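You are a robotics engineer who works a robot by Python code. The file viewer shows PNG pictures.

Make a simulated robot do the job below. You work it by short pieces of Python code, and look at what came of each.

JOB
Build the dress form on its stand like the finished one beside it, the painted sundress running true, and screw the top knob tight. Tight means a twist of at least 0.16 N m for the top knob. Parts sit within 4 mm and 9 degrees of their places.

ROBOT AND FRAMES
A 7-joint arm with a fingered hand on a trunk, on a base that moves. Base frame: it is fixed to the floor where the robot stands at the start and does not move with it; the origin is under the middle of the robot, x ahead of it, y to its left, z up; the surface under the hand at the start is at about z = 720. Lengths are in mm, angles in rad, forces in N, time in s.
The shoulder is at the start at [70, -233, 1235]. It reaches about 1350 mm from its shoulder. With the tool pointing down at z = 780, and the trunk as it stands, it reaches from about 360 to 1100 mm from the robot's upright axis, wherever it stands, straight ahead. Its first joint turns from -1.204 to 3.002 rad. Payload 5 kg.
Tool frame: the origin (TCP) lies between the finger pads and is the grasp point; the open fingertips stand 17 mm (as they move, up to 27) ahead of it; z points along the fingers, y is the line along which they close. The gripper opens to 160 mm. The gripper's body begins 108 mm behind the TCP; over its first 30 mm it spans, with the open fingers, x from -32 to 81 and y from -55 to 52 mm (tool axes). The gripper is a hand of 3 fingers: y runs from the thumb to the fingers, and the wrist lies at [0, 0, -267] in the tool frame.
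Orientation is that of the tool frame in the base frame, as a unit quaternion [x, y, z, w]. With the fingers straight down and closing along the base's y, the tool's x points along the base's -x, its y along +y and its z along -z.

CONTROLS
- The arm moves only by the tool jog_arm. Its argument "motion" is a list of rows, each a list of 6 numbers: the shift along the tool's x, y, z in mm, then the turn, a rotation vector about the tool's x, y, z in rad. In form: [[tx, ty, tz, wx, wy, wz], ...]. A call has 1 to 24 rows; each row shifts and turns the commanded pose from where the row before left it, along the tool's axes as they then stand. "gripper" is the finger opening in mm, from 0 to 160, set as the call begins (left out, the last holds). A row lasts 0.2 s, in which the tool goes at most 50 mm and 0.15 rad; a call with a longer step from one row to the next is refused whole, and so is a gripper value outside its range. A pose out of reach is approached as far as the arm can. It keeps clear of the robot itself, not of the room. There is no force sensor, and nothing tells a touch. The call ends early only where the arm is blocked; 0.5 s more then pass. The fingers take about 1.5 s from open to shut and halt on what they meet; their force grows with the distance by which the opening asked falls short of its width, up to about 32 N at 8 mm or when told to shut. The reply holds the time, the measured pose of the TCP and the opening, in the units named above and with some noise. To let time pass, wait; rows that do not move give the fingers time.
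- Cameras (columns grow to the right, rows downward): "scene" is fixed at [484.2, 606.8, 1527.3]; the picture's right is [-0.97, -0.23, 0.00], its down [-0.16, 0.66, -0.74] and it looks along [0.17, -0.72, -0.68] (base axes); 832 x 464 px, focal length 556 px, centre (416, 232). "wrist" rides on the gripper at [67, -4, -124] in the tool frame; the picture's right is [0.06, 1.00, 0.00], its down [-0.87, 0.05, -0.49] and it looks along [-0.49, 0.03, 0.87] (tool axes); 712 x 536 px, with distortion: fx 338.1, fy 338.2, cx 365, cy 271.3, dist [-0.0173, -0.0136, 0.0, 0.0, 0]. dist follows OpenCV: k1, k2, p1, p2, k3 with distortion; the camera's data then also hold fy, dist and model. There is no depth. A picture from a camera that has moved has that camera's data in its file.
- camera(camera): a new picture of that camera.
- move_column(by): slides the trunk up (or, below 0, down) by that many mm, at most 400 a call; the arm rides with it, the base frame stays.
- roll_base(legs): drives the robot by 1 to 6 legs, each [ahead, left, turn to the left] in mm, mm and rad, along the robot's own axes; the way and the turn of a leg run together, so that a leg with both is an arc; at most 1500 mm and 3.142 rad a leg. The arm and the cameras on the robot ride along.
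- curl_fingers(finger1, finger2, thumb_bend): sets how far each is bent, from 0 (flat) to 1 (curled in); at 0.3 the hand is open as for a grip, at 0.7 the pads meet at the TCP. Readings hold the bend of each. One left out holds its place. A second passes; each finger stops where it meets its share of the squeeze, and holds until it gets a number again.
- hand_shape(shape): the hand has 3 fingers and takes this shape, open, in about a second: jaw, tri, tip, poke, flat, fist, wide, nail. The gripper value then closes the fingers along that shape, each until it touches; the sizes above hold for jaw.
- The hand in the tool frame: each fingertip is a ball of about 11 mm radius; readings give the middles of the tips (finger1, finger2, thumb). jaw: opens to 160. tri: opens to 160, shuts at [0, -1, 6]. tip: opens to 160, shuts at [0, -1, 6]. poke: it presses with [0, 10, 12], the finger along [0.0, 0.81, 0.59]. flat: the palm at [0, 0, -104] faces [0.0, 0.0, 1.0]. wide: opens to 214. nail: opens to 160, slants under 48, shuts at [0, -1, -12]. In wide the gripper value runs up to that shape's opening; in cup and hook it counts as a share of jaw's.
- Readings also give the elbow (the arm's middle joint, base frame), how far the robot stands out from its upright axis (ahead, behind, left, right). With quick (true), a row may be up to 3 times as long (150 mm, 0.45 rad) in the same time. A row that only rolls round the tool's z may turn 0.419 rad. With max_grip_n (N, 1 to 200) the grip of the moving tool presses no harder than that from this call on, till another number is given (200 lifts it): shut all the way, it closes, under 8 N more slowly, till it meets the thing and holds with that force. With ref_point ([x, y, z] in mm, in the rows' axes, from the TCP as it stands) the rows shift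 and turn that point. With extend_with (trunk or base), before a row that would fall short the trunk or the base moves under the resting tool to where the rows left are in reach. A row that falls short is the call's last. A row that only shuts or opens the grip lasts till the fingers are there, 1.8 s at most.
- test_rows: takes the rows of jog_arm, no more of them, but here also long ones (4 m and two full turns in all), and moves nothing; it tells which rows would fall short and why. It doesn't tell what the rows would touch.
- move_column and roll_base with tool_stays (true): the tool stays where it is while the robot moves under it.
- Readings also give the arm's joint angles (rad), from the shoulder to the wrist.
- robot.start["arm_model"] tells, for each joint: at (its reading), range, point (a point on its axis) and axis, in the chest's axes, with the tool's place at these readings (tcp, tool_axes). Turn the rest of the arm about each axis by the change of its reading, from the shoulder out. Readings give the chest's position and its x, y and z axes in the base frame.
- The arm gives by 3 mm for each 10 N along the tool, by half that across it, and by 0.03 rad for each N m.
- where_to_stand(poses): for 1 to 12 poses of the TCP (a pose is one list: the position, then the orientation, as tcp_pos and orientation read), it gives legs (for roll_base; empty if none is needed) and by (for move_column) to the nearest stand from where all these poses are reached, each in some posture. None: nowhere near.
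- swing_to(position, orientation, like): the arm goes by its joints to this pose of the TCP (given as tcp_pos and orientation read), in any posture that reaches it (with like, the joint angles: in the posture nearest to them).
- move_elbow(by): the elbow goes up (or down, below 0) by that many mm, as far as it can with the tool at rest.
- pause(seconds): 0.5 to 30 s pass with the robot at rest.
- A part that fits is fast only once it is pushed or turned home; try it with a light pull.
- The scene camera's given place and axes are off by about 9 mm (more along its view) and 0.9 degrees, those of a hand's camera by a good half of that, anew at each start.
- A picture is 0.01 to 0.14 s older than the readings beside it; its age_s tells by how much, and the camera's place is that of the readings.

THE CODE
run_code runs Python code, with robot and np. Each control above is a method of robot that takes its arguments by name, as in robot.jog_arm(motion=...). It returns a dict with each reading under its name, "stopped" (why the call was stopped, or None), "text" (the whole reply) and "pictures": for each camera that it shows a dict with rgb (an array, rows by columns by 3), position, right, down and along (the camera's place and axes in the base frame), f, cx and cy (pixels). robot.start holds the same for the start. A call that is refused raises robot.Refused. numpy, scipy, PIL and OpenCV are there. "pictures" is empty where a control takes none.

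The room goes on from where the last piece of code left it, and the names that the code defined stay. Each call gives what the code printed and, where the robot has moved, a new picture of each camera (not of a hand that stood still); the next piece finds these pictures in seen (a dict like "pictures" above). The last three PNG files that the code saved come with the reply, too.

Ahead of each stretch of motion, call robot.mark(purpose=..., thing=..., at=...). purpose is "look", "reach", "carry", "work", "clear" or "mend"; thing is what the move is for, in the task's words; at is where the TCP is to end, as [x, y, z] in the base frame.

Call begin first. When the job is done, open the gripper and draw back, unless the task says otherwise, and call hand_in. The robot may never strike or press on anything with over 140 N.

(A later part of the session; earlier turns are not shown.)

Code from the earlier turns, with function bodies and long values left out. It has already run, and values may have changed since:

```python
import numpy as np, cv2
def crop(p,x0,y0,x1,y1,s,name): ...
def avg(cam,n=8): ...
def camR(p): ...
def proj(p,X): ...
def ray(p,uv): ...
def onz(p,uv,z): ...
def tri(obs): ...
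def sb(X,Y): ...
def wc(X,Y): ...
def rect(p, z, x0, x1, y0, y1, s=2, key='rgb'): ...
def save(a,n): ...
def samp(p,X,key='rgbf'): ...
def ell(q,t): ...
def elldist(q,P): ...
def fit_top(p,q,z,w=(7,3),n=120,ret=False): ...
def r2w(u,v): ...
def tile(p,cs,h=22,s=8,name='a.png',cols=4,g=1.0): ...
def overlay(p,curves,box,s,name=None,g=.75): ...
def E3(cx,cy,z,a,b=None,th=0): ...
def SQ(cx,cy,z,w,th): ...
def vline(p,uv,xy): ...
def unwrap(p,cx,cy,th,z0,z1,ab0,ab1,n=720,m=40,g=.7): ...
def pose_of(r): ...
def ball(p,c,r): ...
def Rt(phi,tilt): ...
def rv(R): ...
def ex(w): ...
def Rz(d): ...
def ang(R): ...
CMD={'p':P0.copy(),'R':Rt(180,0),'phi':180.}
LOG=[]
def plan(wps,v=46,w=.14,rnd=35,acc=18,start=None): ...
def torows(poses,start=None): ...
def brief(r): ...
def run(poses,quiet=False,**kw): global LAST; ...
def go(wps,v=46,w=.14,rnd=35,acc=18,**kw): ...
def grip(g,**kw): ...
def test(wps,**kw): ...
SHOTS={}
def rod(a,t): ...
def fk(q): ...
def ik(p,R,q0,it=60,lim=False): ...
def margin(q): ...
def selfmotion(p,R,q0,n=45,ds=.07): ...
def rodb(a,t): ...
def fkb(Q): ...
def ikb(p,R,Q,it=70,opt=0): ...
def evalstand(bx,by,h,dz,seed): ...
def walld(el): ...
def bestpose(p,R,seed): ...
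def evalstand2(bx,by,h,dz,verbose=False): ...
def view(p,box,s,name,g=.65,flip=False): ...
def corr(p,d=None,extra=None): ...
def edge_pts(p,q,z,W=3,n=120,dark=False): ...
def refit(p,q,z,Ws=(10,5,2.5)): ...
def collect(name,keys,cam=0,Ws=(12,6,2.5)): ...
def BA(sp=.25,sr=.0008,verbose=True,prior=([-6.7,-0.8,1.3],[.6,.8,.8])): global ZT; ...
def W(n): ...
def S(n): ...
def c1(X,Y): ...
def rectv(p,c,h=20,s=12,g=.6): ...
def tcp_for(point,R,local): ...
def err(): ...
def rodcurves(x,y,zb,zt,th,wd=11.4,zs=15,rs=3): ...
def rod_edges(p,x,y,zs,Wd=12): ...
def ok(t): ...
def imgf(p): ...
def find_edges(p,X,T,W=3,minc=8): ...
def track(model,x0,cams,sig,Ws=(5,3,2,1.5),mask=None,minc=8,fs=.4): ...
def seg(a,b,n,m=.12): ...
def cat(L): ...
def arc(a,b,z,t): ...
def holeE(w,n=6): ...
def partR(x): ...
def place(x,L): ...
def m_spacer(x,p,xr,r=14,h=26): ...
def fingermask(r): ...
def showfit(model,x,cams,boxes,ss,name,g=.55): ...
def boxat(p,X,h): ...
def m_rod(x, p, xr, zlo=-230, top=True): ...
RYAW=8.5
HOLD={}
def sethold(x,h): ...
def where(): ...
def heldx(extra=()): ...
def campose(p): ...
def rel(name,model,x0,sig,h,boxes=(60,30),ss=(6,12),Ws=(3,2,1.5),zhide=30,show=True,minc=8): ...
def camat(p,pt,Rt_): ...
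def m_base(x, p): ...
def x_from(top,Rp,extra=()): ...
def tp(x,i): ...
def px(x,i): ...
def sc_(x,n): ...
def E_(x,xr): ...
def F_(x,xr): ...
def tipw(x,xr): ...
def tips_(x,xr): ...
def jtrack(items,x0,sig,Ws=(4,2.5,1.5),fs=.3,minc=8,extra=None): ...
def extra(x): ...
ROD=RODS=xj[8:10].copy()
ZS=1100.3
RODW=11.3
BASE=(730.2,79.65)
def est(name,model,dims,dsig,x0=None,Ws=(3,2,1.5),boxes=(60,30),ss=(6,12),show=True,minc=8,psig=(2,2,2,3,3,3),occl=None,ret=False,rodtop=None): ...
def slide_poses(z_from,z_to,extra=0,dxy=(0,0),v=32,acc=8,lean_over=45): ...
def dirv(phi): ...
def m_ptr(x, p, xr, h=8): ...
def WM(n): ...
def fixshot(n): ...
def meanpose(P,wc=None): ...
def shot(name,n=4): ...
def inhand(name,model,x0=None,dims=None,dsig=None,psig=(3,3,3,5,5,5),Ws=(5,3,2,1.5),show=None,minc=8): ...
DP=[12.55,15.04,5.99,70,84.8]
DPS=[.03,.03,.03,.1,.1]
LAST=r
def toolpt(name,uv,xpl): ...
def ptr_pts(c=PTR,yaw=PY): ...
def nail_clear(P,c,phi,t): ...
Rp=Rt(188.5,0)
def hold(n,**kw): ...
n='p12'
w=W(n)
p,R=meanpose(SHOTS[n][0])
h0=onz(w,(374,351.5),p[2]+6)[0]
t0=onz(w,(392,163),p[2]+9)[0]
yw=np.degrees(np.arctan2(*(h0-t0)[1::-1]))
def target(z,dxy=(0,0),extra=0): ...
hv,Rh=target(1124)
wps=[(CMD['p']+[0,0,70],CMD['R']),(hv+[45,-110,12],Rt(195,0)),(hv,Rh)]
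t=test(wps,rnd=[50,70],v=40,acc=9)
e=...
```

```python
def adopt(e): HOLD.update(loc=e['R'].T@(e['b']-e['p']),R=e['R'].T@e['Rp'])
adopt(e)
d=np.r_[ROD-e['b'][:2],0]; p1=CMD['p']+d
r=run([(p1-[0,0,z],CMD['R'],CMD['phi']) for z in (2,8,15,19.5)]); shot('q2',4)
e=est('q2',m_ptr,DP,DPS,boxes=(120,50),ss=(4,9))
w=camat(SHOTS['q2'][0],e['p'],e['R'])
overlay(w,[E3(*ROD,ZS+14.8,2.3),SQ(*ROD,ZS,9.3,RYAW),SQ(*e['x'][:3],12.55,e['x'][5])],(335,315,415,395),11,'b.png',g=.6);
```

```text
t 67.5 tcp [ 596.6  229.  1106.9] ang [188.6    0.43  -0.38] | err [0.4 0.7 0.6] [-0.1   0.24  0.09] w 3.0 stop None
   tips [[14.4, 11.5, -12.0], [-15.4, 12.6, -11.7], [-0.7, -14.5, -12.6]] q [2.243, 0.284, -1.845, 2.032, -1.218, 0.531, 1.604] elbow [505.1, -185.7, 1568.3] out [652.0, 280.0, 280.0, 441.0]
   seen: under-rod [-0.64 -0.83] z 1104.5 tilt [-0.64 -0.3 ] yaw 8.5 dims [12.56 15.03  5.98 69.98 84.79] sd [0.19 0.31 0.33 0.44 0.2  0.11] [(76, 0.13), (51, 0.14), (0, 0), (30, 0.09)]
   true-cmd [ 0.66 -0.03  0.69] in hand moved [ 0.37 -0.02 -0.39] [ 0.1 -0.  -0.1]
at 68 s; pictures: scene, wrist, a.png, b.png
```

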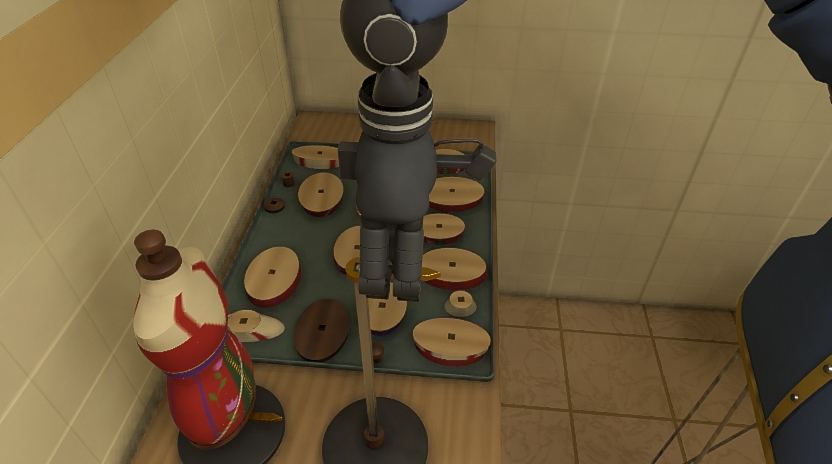

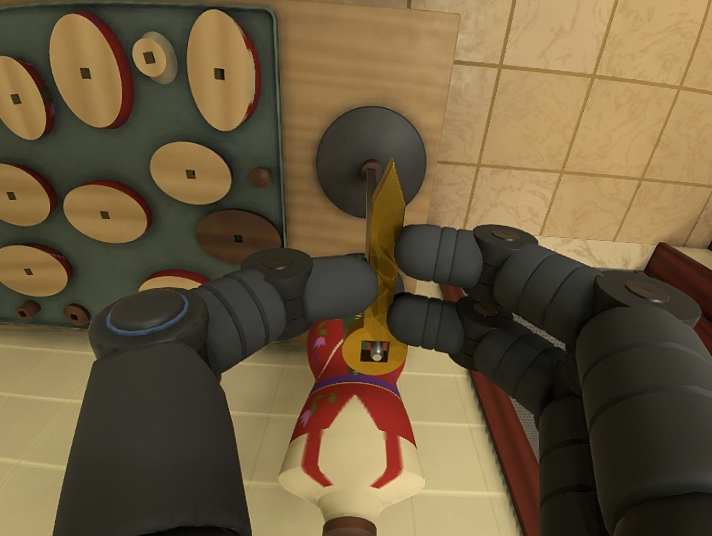

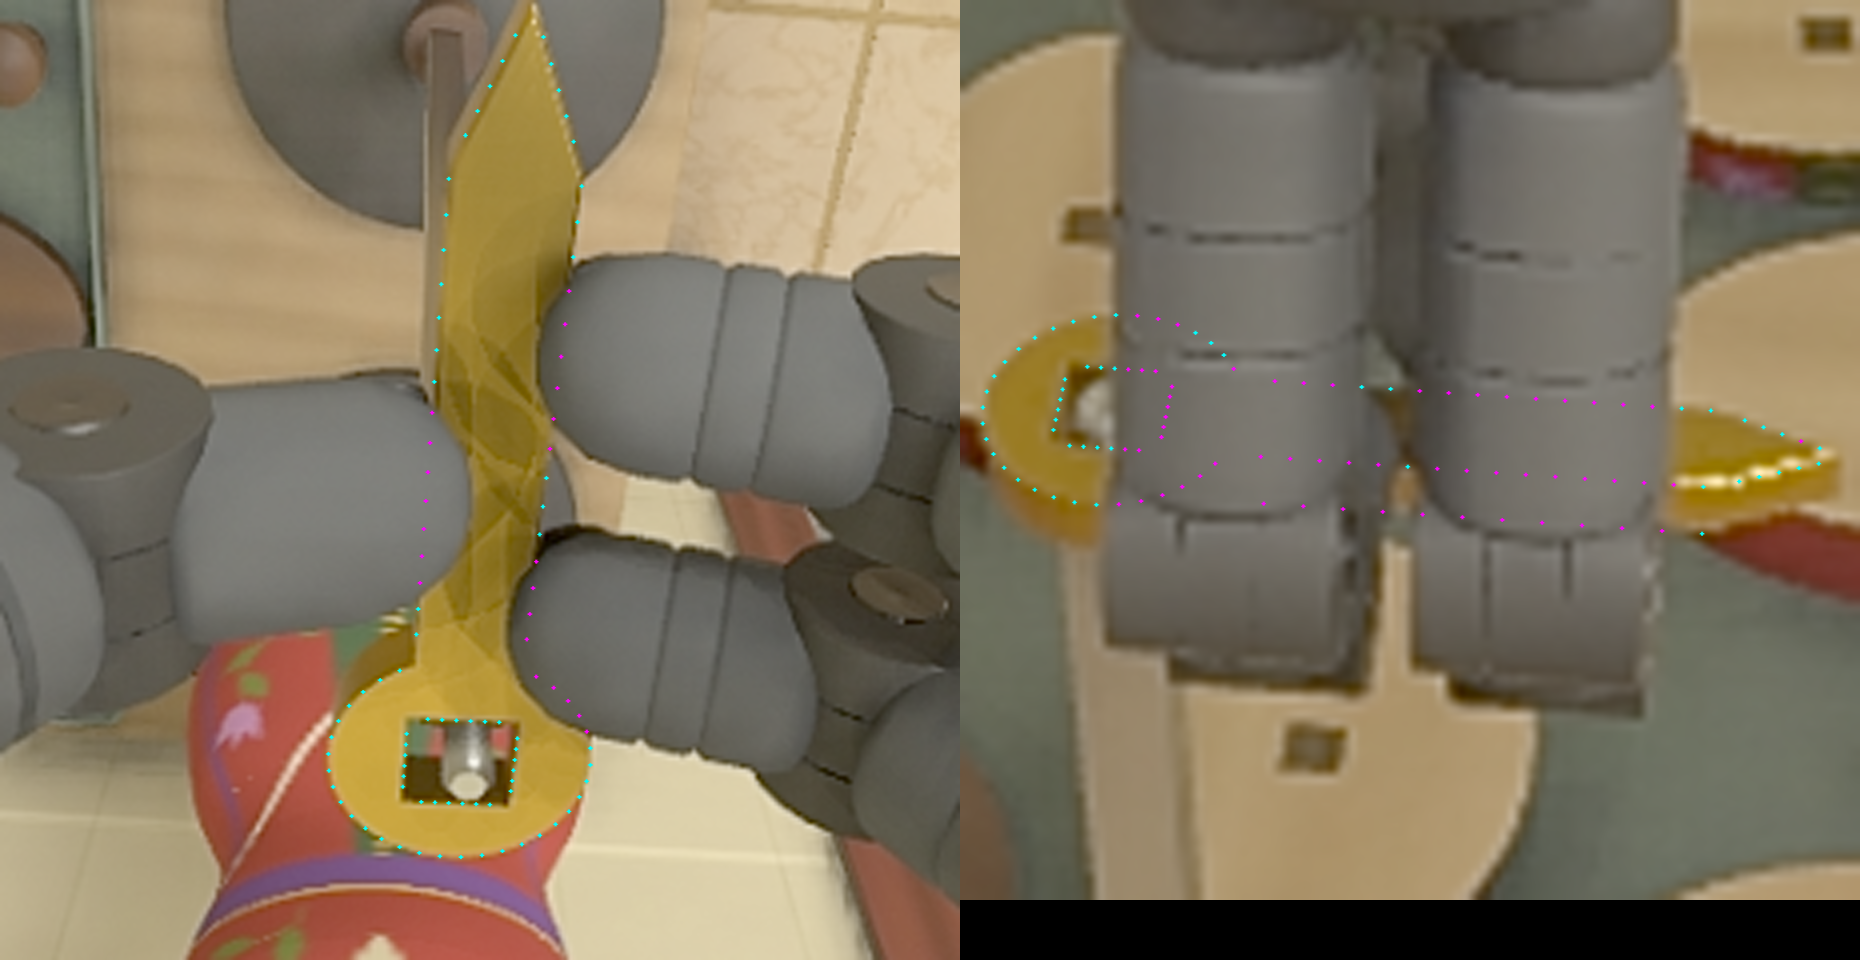

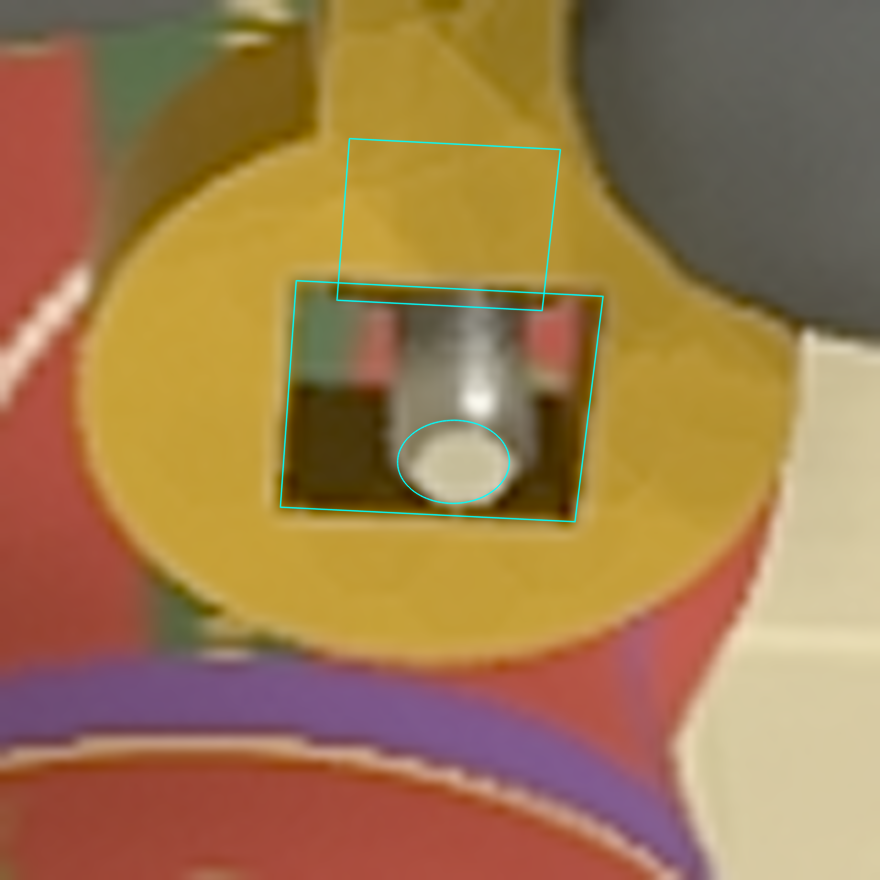

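```python
adopt(e)
p1=CMD['p']+[.75,1.05,0]
r=run([(p1-[0,0,z],CMD['R'],CMD['phi']) for z in (1,2.5,4.5,7.5,12,18)]); shot('q3',4)
e=est('q3',m_ptr,DP,DPS,boxes=(120,50),ss=(4,9))
```

```text
t 69.2 tcp [ 597.   228.3 1088.7] ang [188.49   0.55  -0.39] | err [ 0.1 -1.1  0.4] [-0.09  0.13 -0.03] w 3.0 stop None
   tips [[14.4, 11.5, -12.0], [-15.4, 12.6, -11.7], [-0.7, -14.5, -12.6]] q [2.222, 0.278, -1.859, 2.04, -1.203, 0.499, 1.614] elbow [512.7, -180.0, 1557.9] out [652.0, 280.0, 280.0, 439.0]
   seen: under-rod [0.53 0.02] z 1086.1 tilt [-0.28  0.28] yaw 8.3 dims [12.55 15.05  5.98 69.97 84.77] sd [0.2  0.3  0.34 0.52 0.24 0.12] [(70, 0.25), (48, 0.24), (0, 0), (30, 0.1)]
   true-cmd [ 0.43 -0.42  0.88] in hand moved [-0.66  0.06  0.7 ] [-0.4  0.6  0.2]
at 69 s; pictures: scene, wrist, a.png
```

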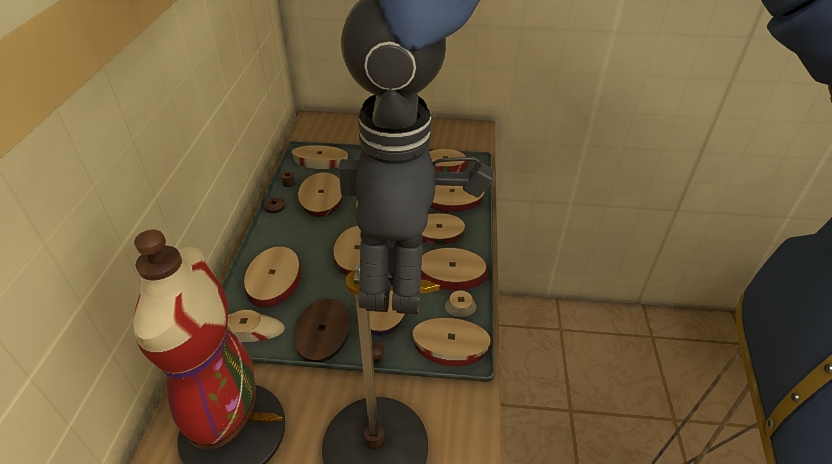

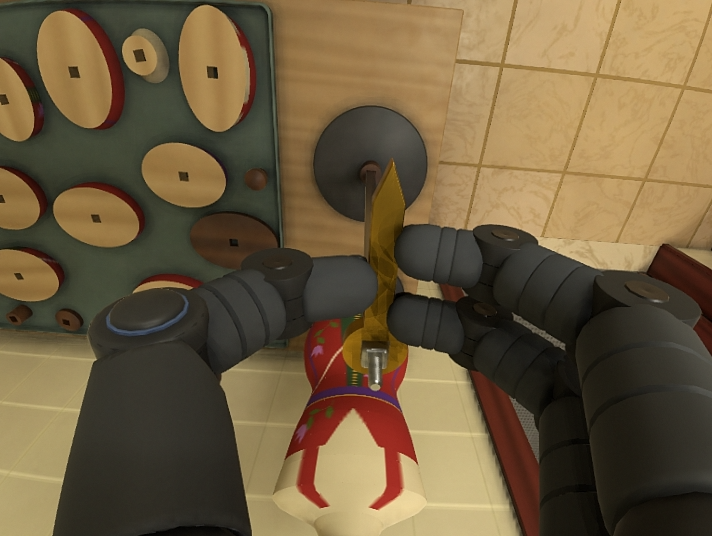

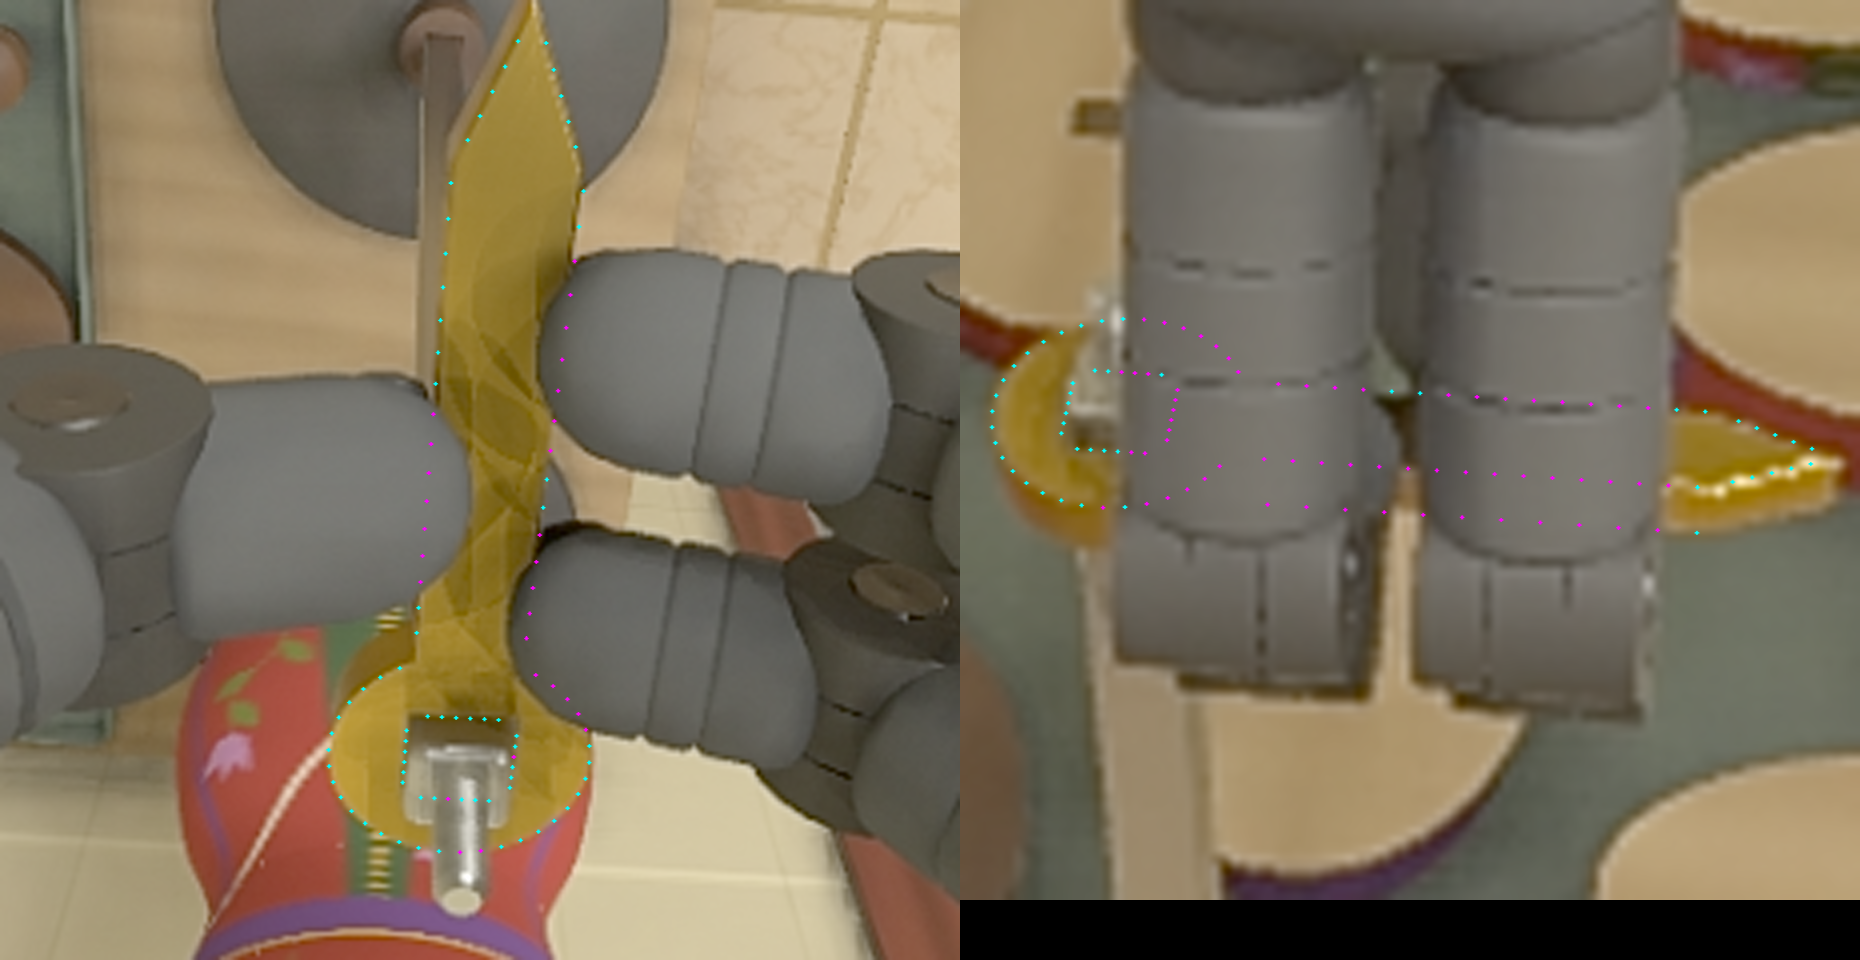

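```python
def simarm(poses,q=None):
    q=np.array(LAST['joint angles']) if q is None else q
    ch=np.array(LAST['chest position']); Rc=np.array(LAST['chest axes']).T
    p0,R0_,_,_=fk(np.array(LAST['joint angles'])); pm,Rm=pose_of(LAST); off=pm-(Rc@p0+ch); out=[]
    for ps in poses:
        q,_=ik(Rc.T@(ps[0]-off-ch),Rc.T@ps[1],q); P=fk(q)[3]@Rc.T+ch+off; out.append((q.copy(),P))
    return out
def segd(P,x,y,ztop): return np.hypot(np.hypot(P[:,0]-x,P[:,1]-y),np.maximum(P[:,2]-ztop,0))
REF=np.array([856.,263.])
def armcheck(poses):
    o=simarm(poses); d=[];dr=[]
    for q,P in o:
        d.append([segd(np.linspace(P[5],P[4],5),*ROD,1115).min(),segd(np.linspace(P[4],P[3],12),*ROD,1115).min()]); dr.append(min(segd(np.linspace(P[6],P[4],5),*REF,1140).min(),segd(np.linspace(P[4],P[3],12),*REF,1140).min()))
    print('   wrist/forearm axis to rod',np.min(d,0).round(),'to finished form',round(min(dr)),'joint margin',min(margin(q).min() for q,P in o).round(2),'last q',o[-1][0].round(2))
adopt(e)
ps=slide_poses(e['b'][2],769.5,extra=5.3,dxy=(-.3,0),v=36,acc=8,lean_over=60); armcheck(ps)
```

```text
wrist/forearm axis to rod [68. 69.] to finished form 283 joint margin 0.27 last q [ 1.82  0.17 -2.12  2.06 -1.03 -0.11  1.67]
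at 69 s; pictures: none, as the robot has not moved
```

```python
r=run(ps); shot('q4',3)
e=est('q4',m_ptr,DP,DPS,boxes=(120,50),ss=(4,9))
```

```text
STOPPED time_s: 72.8
tcp_pos: [593.2, 231.4, 851.1]
orientation: [-0.076, 0.994, 0.011, 0.076]
width: 0.1
shape: nail
bend: [0.77, 0.77, 0.86]
fingertips: [[14.6, 3.0, -12.7], [-15.1, 4.4, -13.4], [0.5, -6.3, -16.2]]
joint angles: [1.934, 0.209, -2.047, 2.143, -1.066, -0.059, 1.719]
elbow: [595.0, -146.0, 1417.8]
joints allow a turn about the tool's z of: [1.222, -4.887]
trunk travel left (down, up): [-626.0, 314.0]
robot x, y, heading: [1.5, 171.7, -0.004]
stands out: [683.0, 280.0, 280.0, 415.0]
chest position: [4.7, 168.3, 1234.0]
chest axes: [[1.0, 0.0001, -0.0028], [-0.0001, 1.0, 0.0022], [0.0028, -0.0022, 1.0]]
stopped in row 12: the arm was blocked; the commanded pose is now the measured one
t 72.8 tcp [593.2 231.4 851.1] ang [188.79   8.79   0.59] | err [-3.7  2.  83.1] [ 1.31 -2.63  0.27] w 0.1 stop stopped in row 12: the arm was blocked; the commanded pose is now the measured one
   tips [[14.6, 3.0, -12.7], [-15.1, 4.4, -13.4], [0.5, -6.3, -16.2]] q [1.934, 0.209, -2.047, 2.143, -1.066, -0.059, 1.719] elbow [595.0, -146.0, 1417.8] out [683.0, 280.0, 280.0, 415.0]
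   seen: under-rod [-4.67  0.16] z 820.6 tilt [ 0.25 -8.96] yaw 8.4 dims [12.55 15.04  5.99 70.   84.8 ] sd [0.42 0.97 1.72 2.39 2.19 1.31] [(0, 0), (32, 0.62), (0, 0), (5, 0.88)]
   true-cmd [-2.64  1.25 49.89] in hand moved [ 2.26 -1.34 -0.87] [ 1.5 -1.7 -0.1]
at 73 s; pictures: scene, wrist, a.png
```

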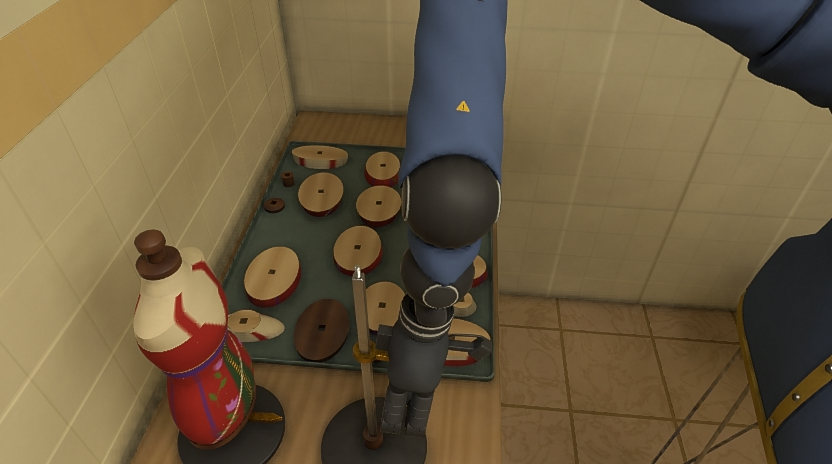

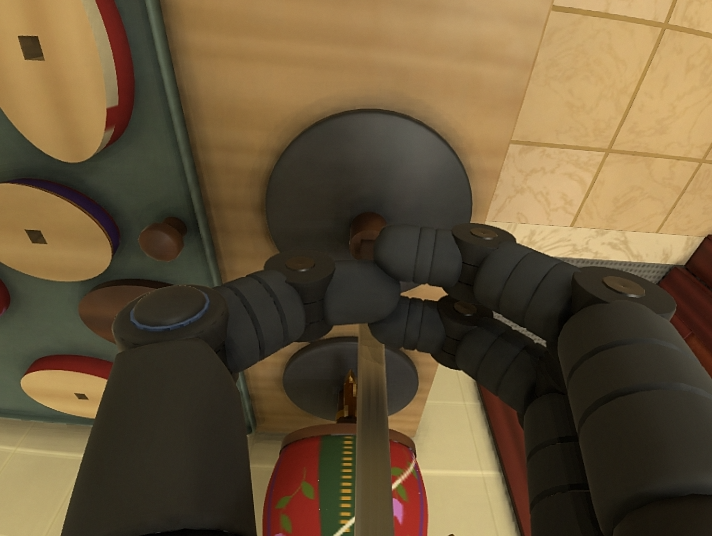

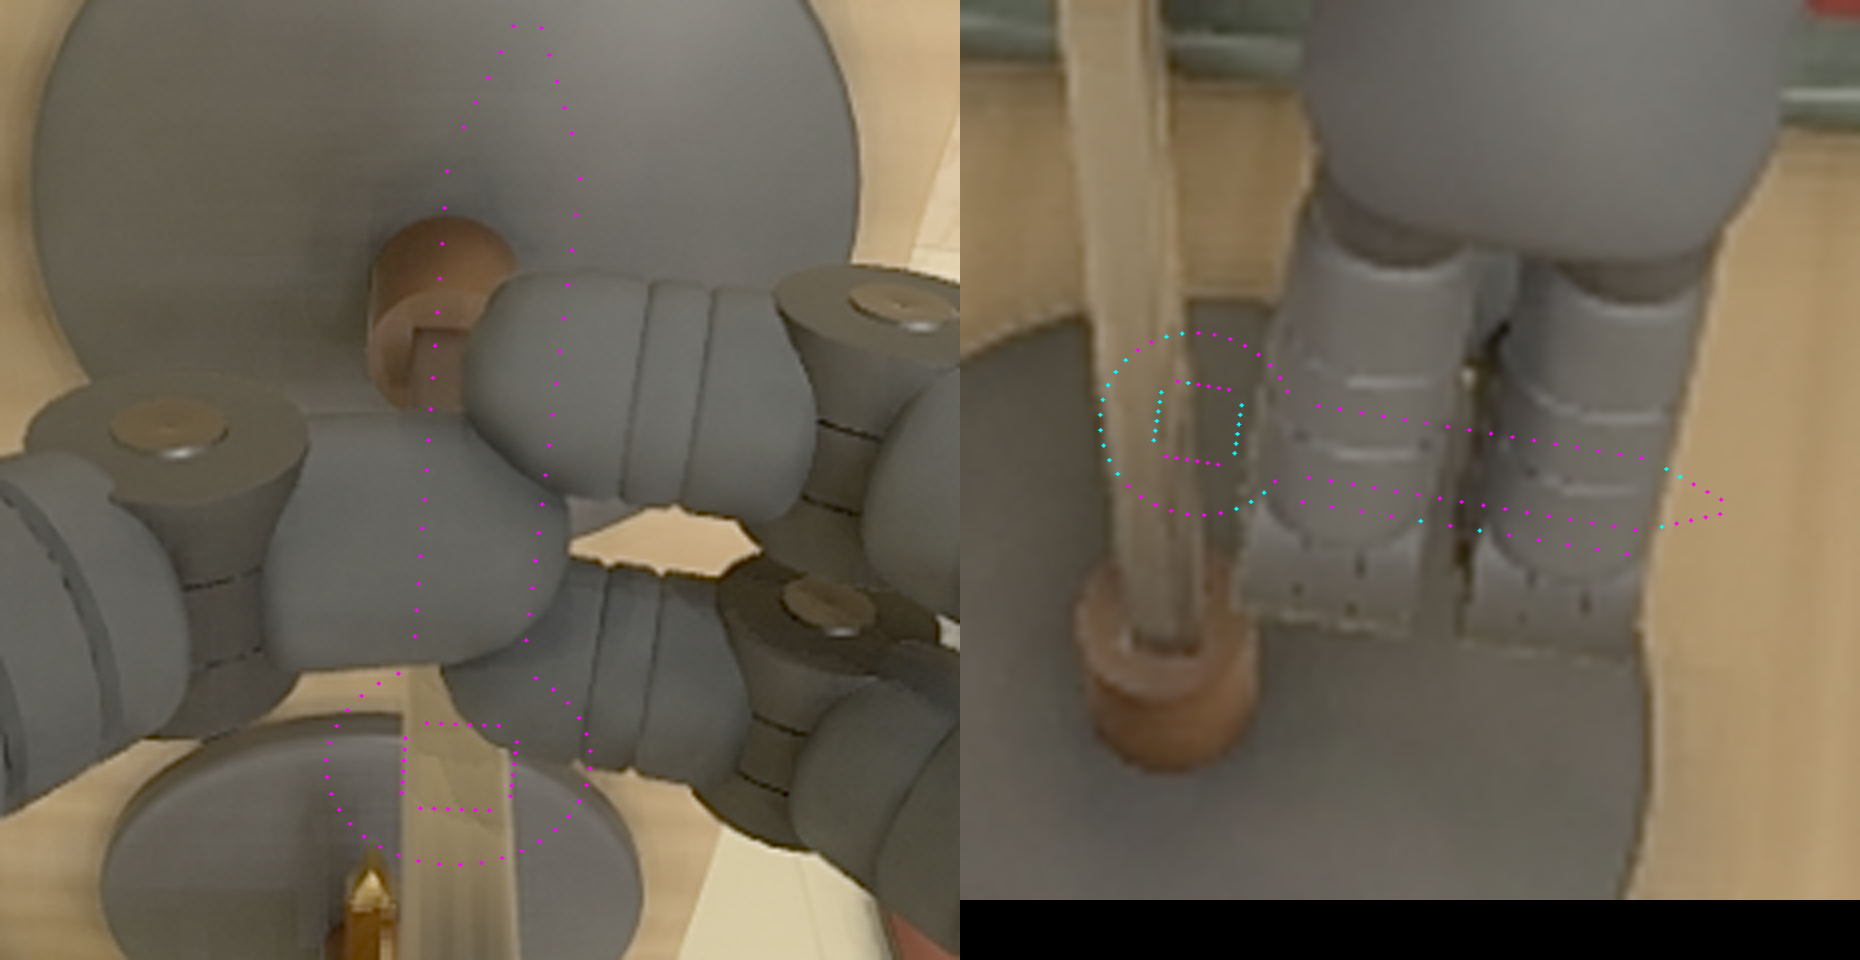

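```python
pm,Rm=pose_of(LAST); CMD.update(p=pm.copy(),R=Rm.copy(),phi=ang(Rm)[0])
shot('q5',6); s=S('q5')
a=overlay(s,rodcurves(*ROD,741,ZS,RYAW,RODW)[:3]+[E3(*ROD,*BASE)],(310,255,510,464),6,'a.png',g=.6)
view(s,(340,325,420,385),14,'b.png',g=.6)
for n in ('start','p13','q5'):
    c=S(n); xr,inf=track(lambda x,p,xr:m_rod(x,p,xr,-100),[*ROD,1097,0,0,RYAW,RODW],[c],[3,.01,.01,.01,1,1,.3],Ws=(5,3,2,1.5)); print(n,xr,inf['med'])
    x,sd,inf=jtrack([lambda x,xr:(c,*m_base(np.r_[x,BASE],c))],ROD,[5,5],Ws=(5,3,2)); print('  foot',x,inf)
print(LOG[-1][0]['text'])
```

```text
start [ 636.59   233.579 1097.       0.      -0.136    8.588   11.234] 0.09
  foot [636.932 233.692] [(41, 0.06)]
p13 [ 636.617  233.579 1097.       0.      -0.15     8.521   11.285] 0.06
  foot [636.839 233.989] [(41, 0.06)]
q5 [ 638.61   233.579 1097.       0.      -0.109    8.508   11.294] 0.08
  foot [638.432 234.553] [(34, 0.09)]
time_s: 72.8
tcp_pos: [593.2, 231.4, 851.1]
orientation: [-0.076, 0.994, 0.011, 0.076]
width: 0.1
shape: nail
bend: [0.77, 0.77, 0.86]
fingertips: [[14.6, 3.0, -12.7], [-15.1, 4.4, -13.4], [0.5, -6.3, -16.2]]
joint angles: [1.934, 0.209, -2.047, 2.143, -1.066, -0.059, 1.719]
elbow: [595.0, -146.0, 1417.8]
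joints allow a turn about the tool's z of: [1.222, -4.887]
trunk travel left (down, up): [-626.0, 314.0]
robot x, y, heading: [1.5, 171.7, -0.004]
stands out: [683.0, 280.0, 280.0, 415.0]
chest position: [4.7, 168.3, 1234.0]
chest axes: [[1.0, 0.0001, -0.0028], [-0.0001, 1.0, 0.0022], [0.0028, -0.0022, 1.0]]
stopped in row 12: the arm was blocked; the commanded pose is now the measured one
at 77 s; pictures: a.png, b.png
```

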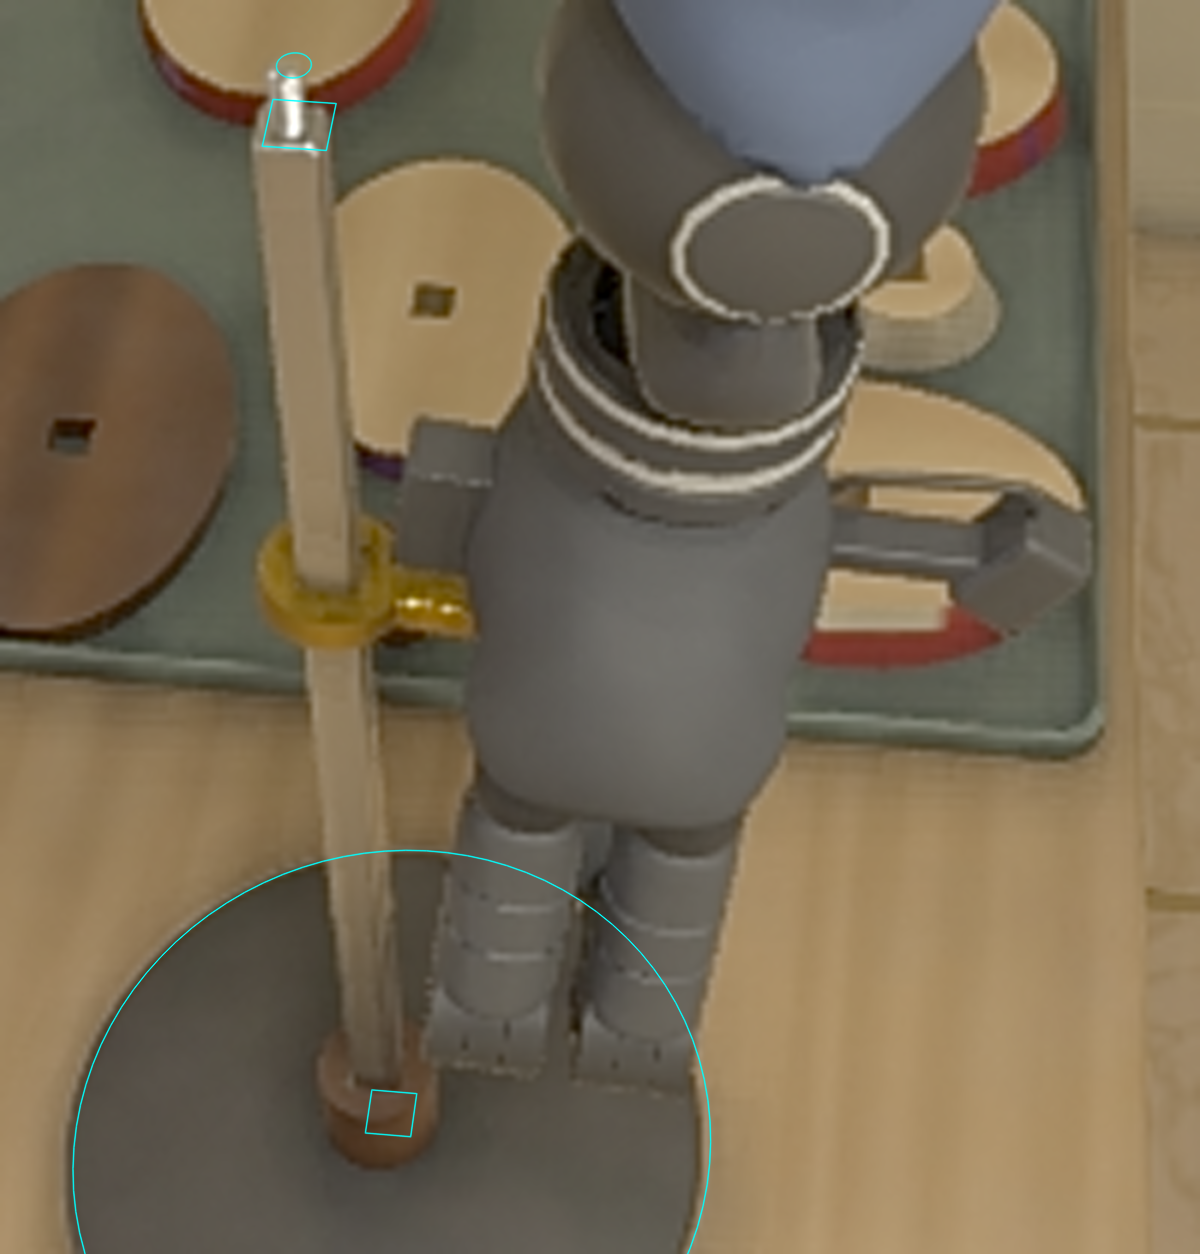

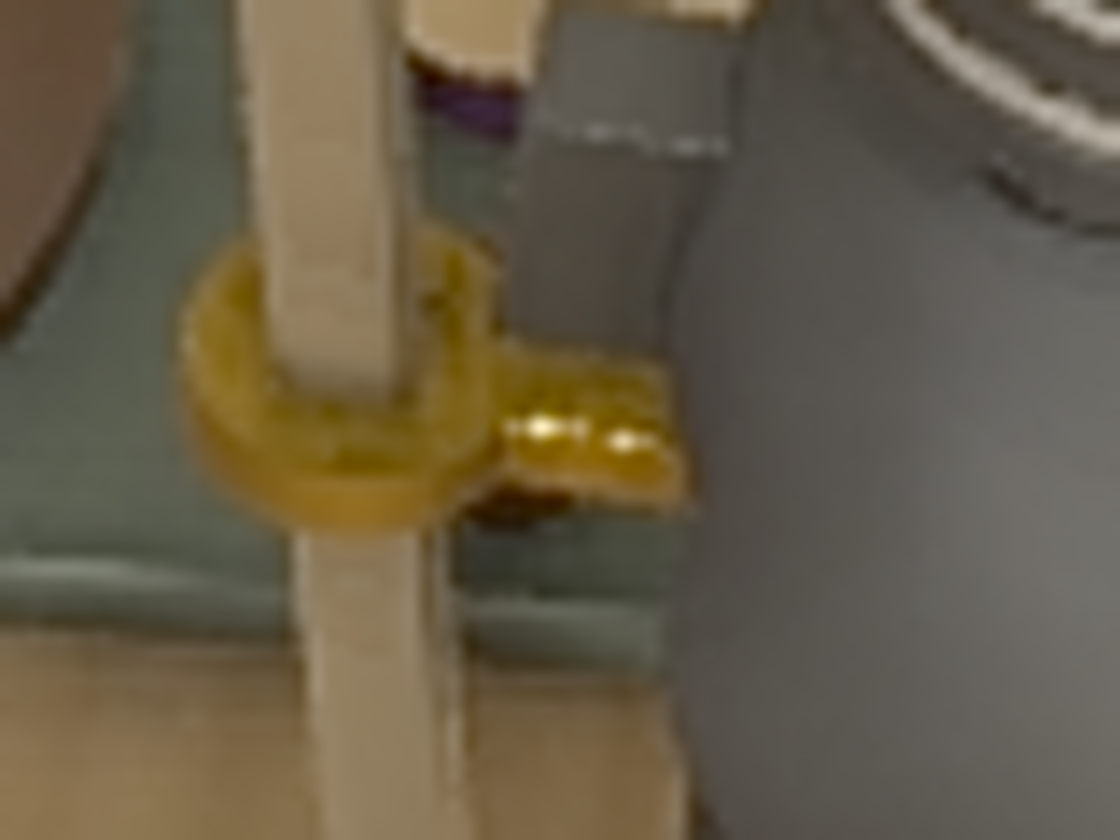

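```python
ROD=RODS=np.array([638.45,234.45])
X=vline(s,(363.8,349.9),ROD); print(X)
def m_ring(x,p,xr):
    c=partR(xr).T@(p['position']-xr[:3]); a=np.arctan2(c[1],c[0])
    L=[arc(15,15,0,np.radians(np.linspace(-35,140,16))),arc(15,15,-8,np.radians(np.linspace(40,140,12))),seg([-17,6,-8],[-33,6,-8],6),seg([-17,-6,0],[-33,-6,0],6)]
    return place(x,L)
x,inf=track(m_ring,[*ROD,X[2],0,-6,RYAW],[s],[.7,.7,3,3,6,3]); print(x,inf)
showfit(m_ring,x,[s],[boxat(s,x[:3],30)],[14],'a.png')
a,Ra=campose(avg('wrist',1)); print(a,ang(Ra),Ra.T@(x[:3]-a))
```

```text
[639.449 234.851 968.446]
[638.013 234.103 970.287   4.88   -6.169   6.62 ] {'n': 35, 'med': 0.1, 'sd': array([0.44, 0.91, 1.45, 2.08, 2.09, 2.07])}
[594.53  231.846 852.546] (np.float64(188.7983995997729), np.float64(8.149368212247031), np.float64(0.7728348815417969)) [ -59.576   -2.833 -110.461]
at 79 s; pictures: a.png
```

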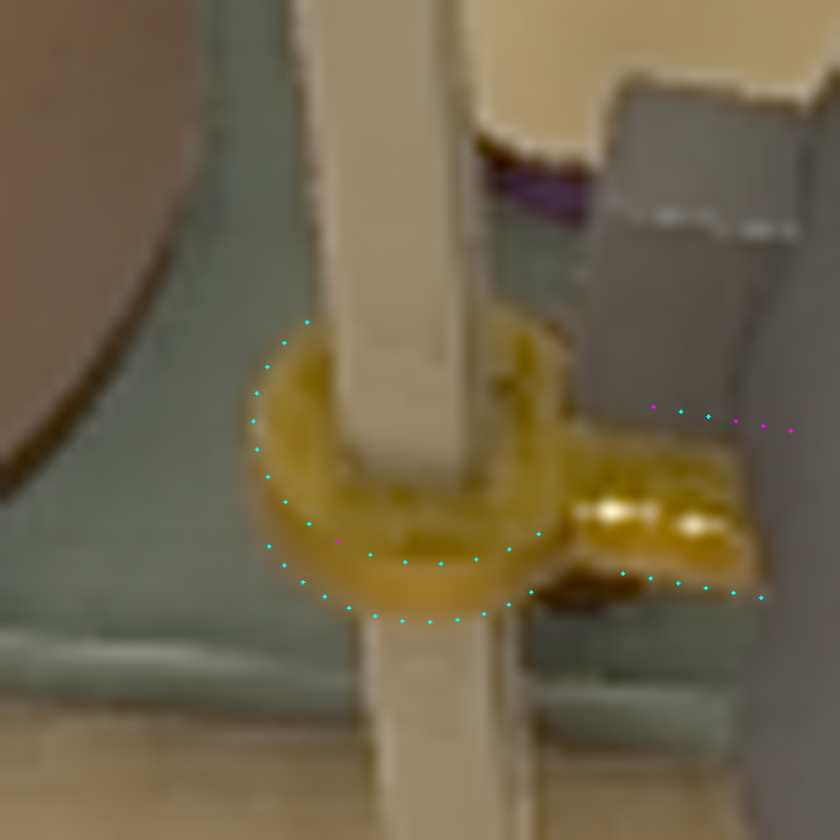

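```python
robot.mark(purpose='mend',thing='pointer',at=[595,228,933])
Rq=Rt(188.5,7); xy=ROD+dirv(188.5)[:2]*44+dirv(98.5)[:2]*1.0
r=run(plan([(np.r_[xy,922],Rq)],v=22,acc=8)+[(np.r_[xy,z],Rq,CMD['phi']) for z in (926,930,933)]); shot('q6',4)
s=S('q6'); view(s,(330,290,450,400),8,'b.png',g=.6)
x,inf=track(m_ring,[*ROD,968,0,0,RYAW],[s],[.7,.7,6,3,8,3],Ws=(6,4,2,1.5)); print(x,inf)
```

```text
t 80.9 tcp [596.6 227.9 929.2] ang [188.39   6.33   0.11] | err [ 1.8 -1.  -3.8] [ 0.01  0.68 -0.11] w 0.1 stop None
   tips [[15.3, 4.6, -13.3], [-15.2, 4.2, -12.9], [-1.0, -7.0, -15.0]] q [2.035, 0.239, -1.979, 2.14, -1.107, 0.115, 1.714] elbow [570.6, -163.3, 1471.9] out [664.0, 280.0, 280.0, 427.0]
[639.014 234.695 959.472  -0.291   6.374   4.458] {'n': 37, 'med': 0.1, 'sd': array([0.42, 0.82, 1.34, 1.85, 2.07, 1.85])}
at 81 s; pictures: scene, wrist, b.png
```

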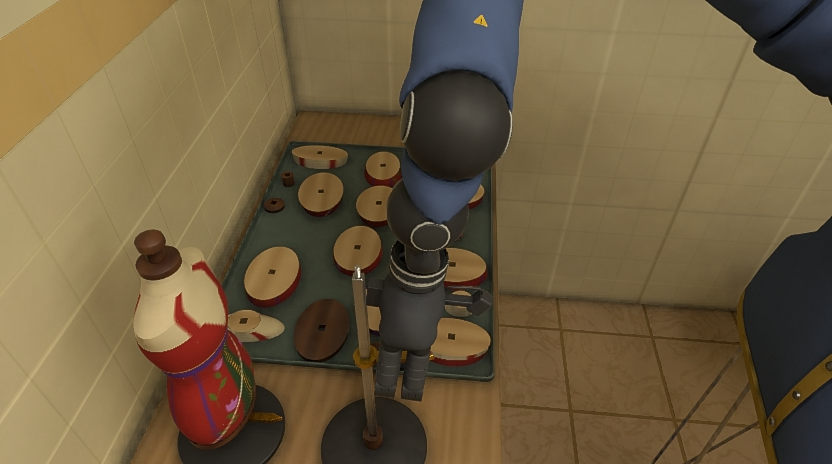

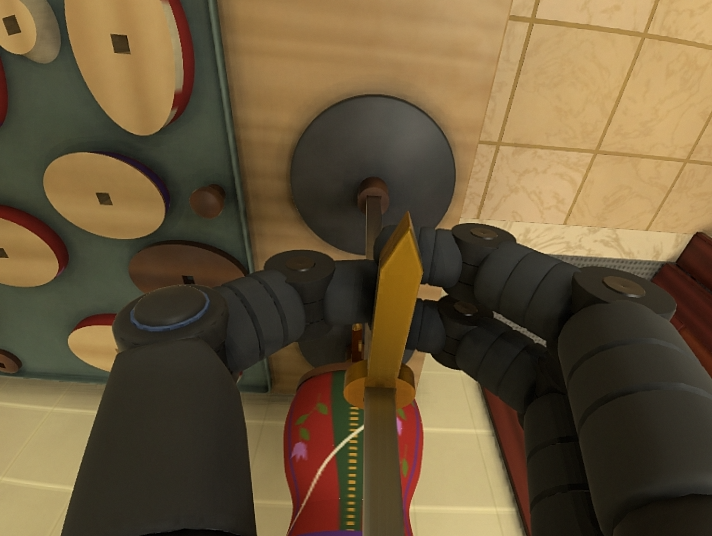

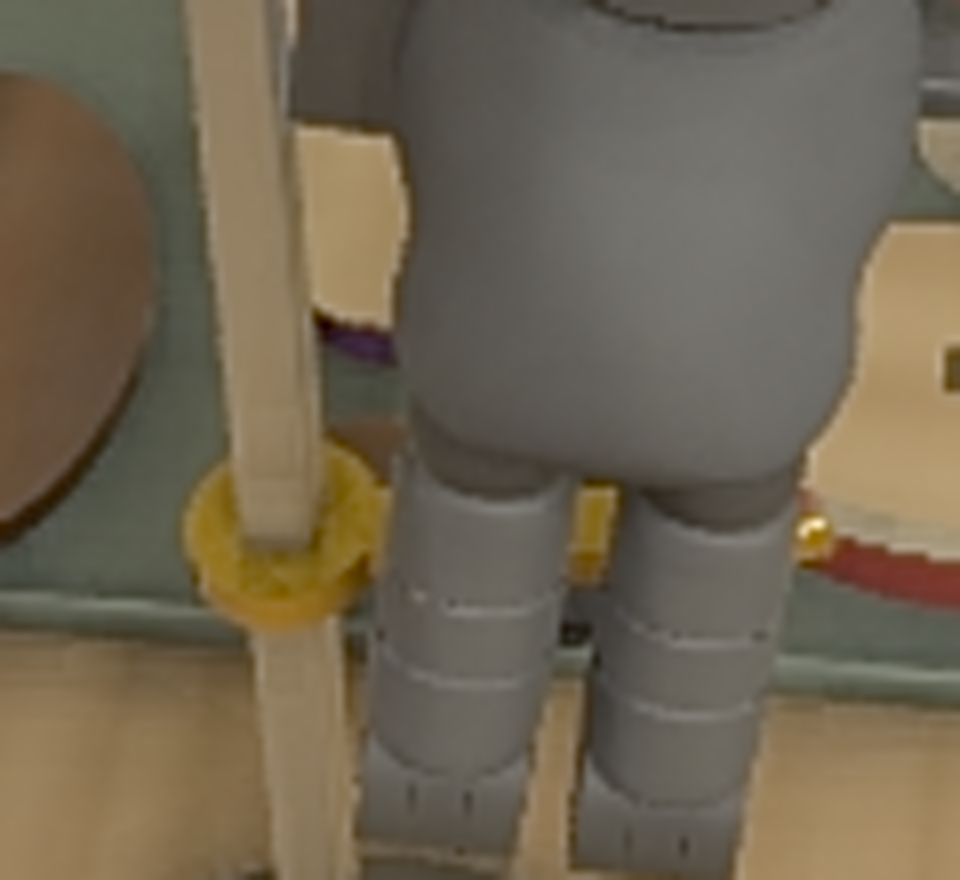

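```python
r=run([(np.r_[xy,z],Rq,CMD['phi']) for z in (930,925,918,908,896,884,874,868,865)]); shot('q7',3)
s=S('q7')
x,inf=track(m_ring,[*ROD,896,0,3,RYAW],[s],[.7,.7,6,3,8,3],Ws=(6,4,2,1.5)); print(x,inf)
```

```text
t 83.1 tcp [595.1 226.6 861.8] ang [188.39   6.33   0.11] | err [ 0.3 -2.3 -3.2] [ 0.01  0.68 -0.11] w 0.1 stop None
   tips [[14.4, 6.0, -12.3], [-14.9, 5.9, -11.9], [-0.2, -7.2, -14.0]] q [1.944, 0.215, -2.039, 2.124, -1.077, 0.007, 1.705] elbow [596.0, -147.4, 1423.3] out [682.0, 280.0, 280.0, 415.0]
[638.553 234.556 890.487   1.949  18.516 -11.264] {'n': 34, 'med': 0.23, 'sd': array([0.39, 0.67, 1.29, 2.4 , 2.43, 1.75])}
at 83 s; pictures: scene, wrist
```

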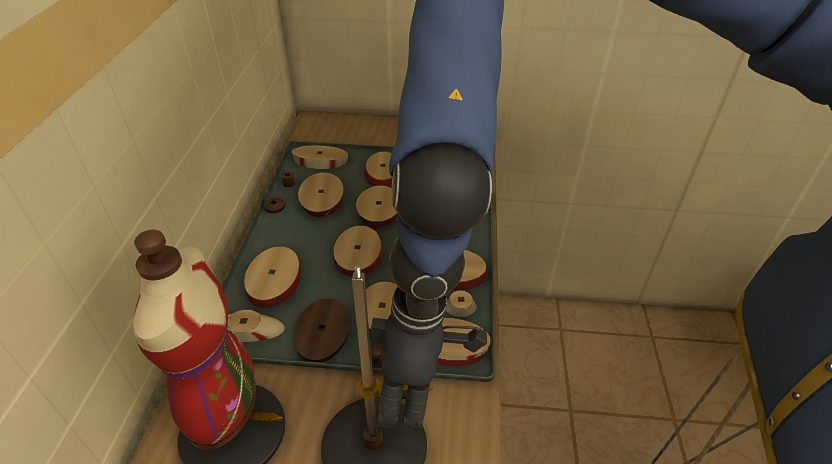

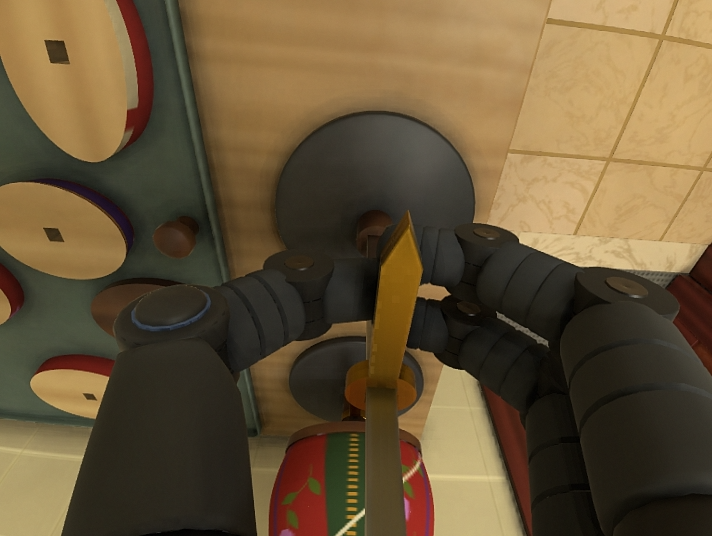

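```python
def rawpose(P):
    q=dict(P); q.update(P.get('raw',{})); return campose(q)
def rebase(names):
    ep=[];er=[]
    for n in names:
        P=SHOTS[n][0]
        for a,Ra in (rawpose(P),pose_of(P['r'])): ep.append(a-P['cmd']['p']); er.append(rv(Ra@P['cmd']['R'].T))
    ep=np.array(ep);er=np.array(er); print(ep.round(1),np.degrees(er).round(2),sep='\n'); return ep.mean(0),er.mean(0)
ep,er=rebase(['q6','q7'])
ep=ep-[0,0,.5]
CMD['p']=CMD['p']+ep; CMD['R']=ex(er)@CMD['R']
xy=CMD['p'][:2].copy(); Rq=CMD['R'].copy(); z0=CMD['p'][2]
zs=z0-np.cumsum([4,8,12,15,16,16,15,12,9,6,3.5])*(z0-744)/116.5
r=run([(np.r_[xy,z],Rq,CMD['phi']) for z in zs]); shot('q8',3)
view(S('q8'),(335,385,455,464),9,'b.png',g=.6);
```

```text
[[ 1.7 -0.4 -3.2]
 [ 1.8 -1.  -3.8]
 [ 2.2 -0.5 -2.7]
 [ 0.3 -2.3 -3.2]]
[[-0.02  0.63 -0.1 ]
 [ 0.01  0.68 -0.11]
 [ 0.17  0.73 -0.12]
 [ 0.01  0.68 -0.11]]
t 86.2 tcp [594.6 225.9 744.6] ang [188.39   6.33   0.11] | err [-1.7 -2.   0.6] [-0.03  0.   -0.  ] w 0.1 stop None
   tips [[14.4, 6.0, -12.3], [-14.9, 5.9, -11.9], [-0.2, -7.2, -14.0]] q [1.78, 0.175, -2.142, 2.049, -1.016, -0.161, 1.655] elbow [619.1, -127.2, 1335.3] out [703.0, 280.0, 280.0, 395.0]
at 86 s; pictures: scene, wrist, b.png
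```

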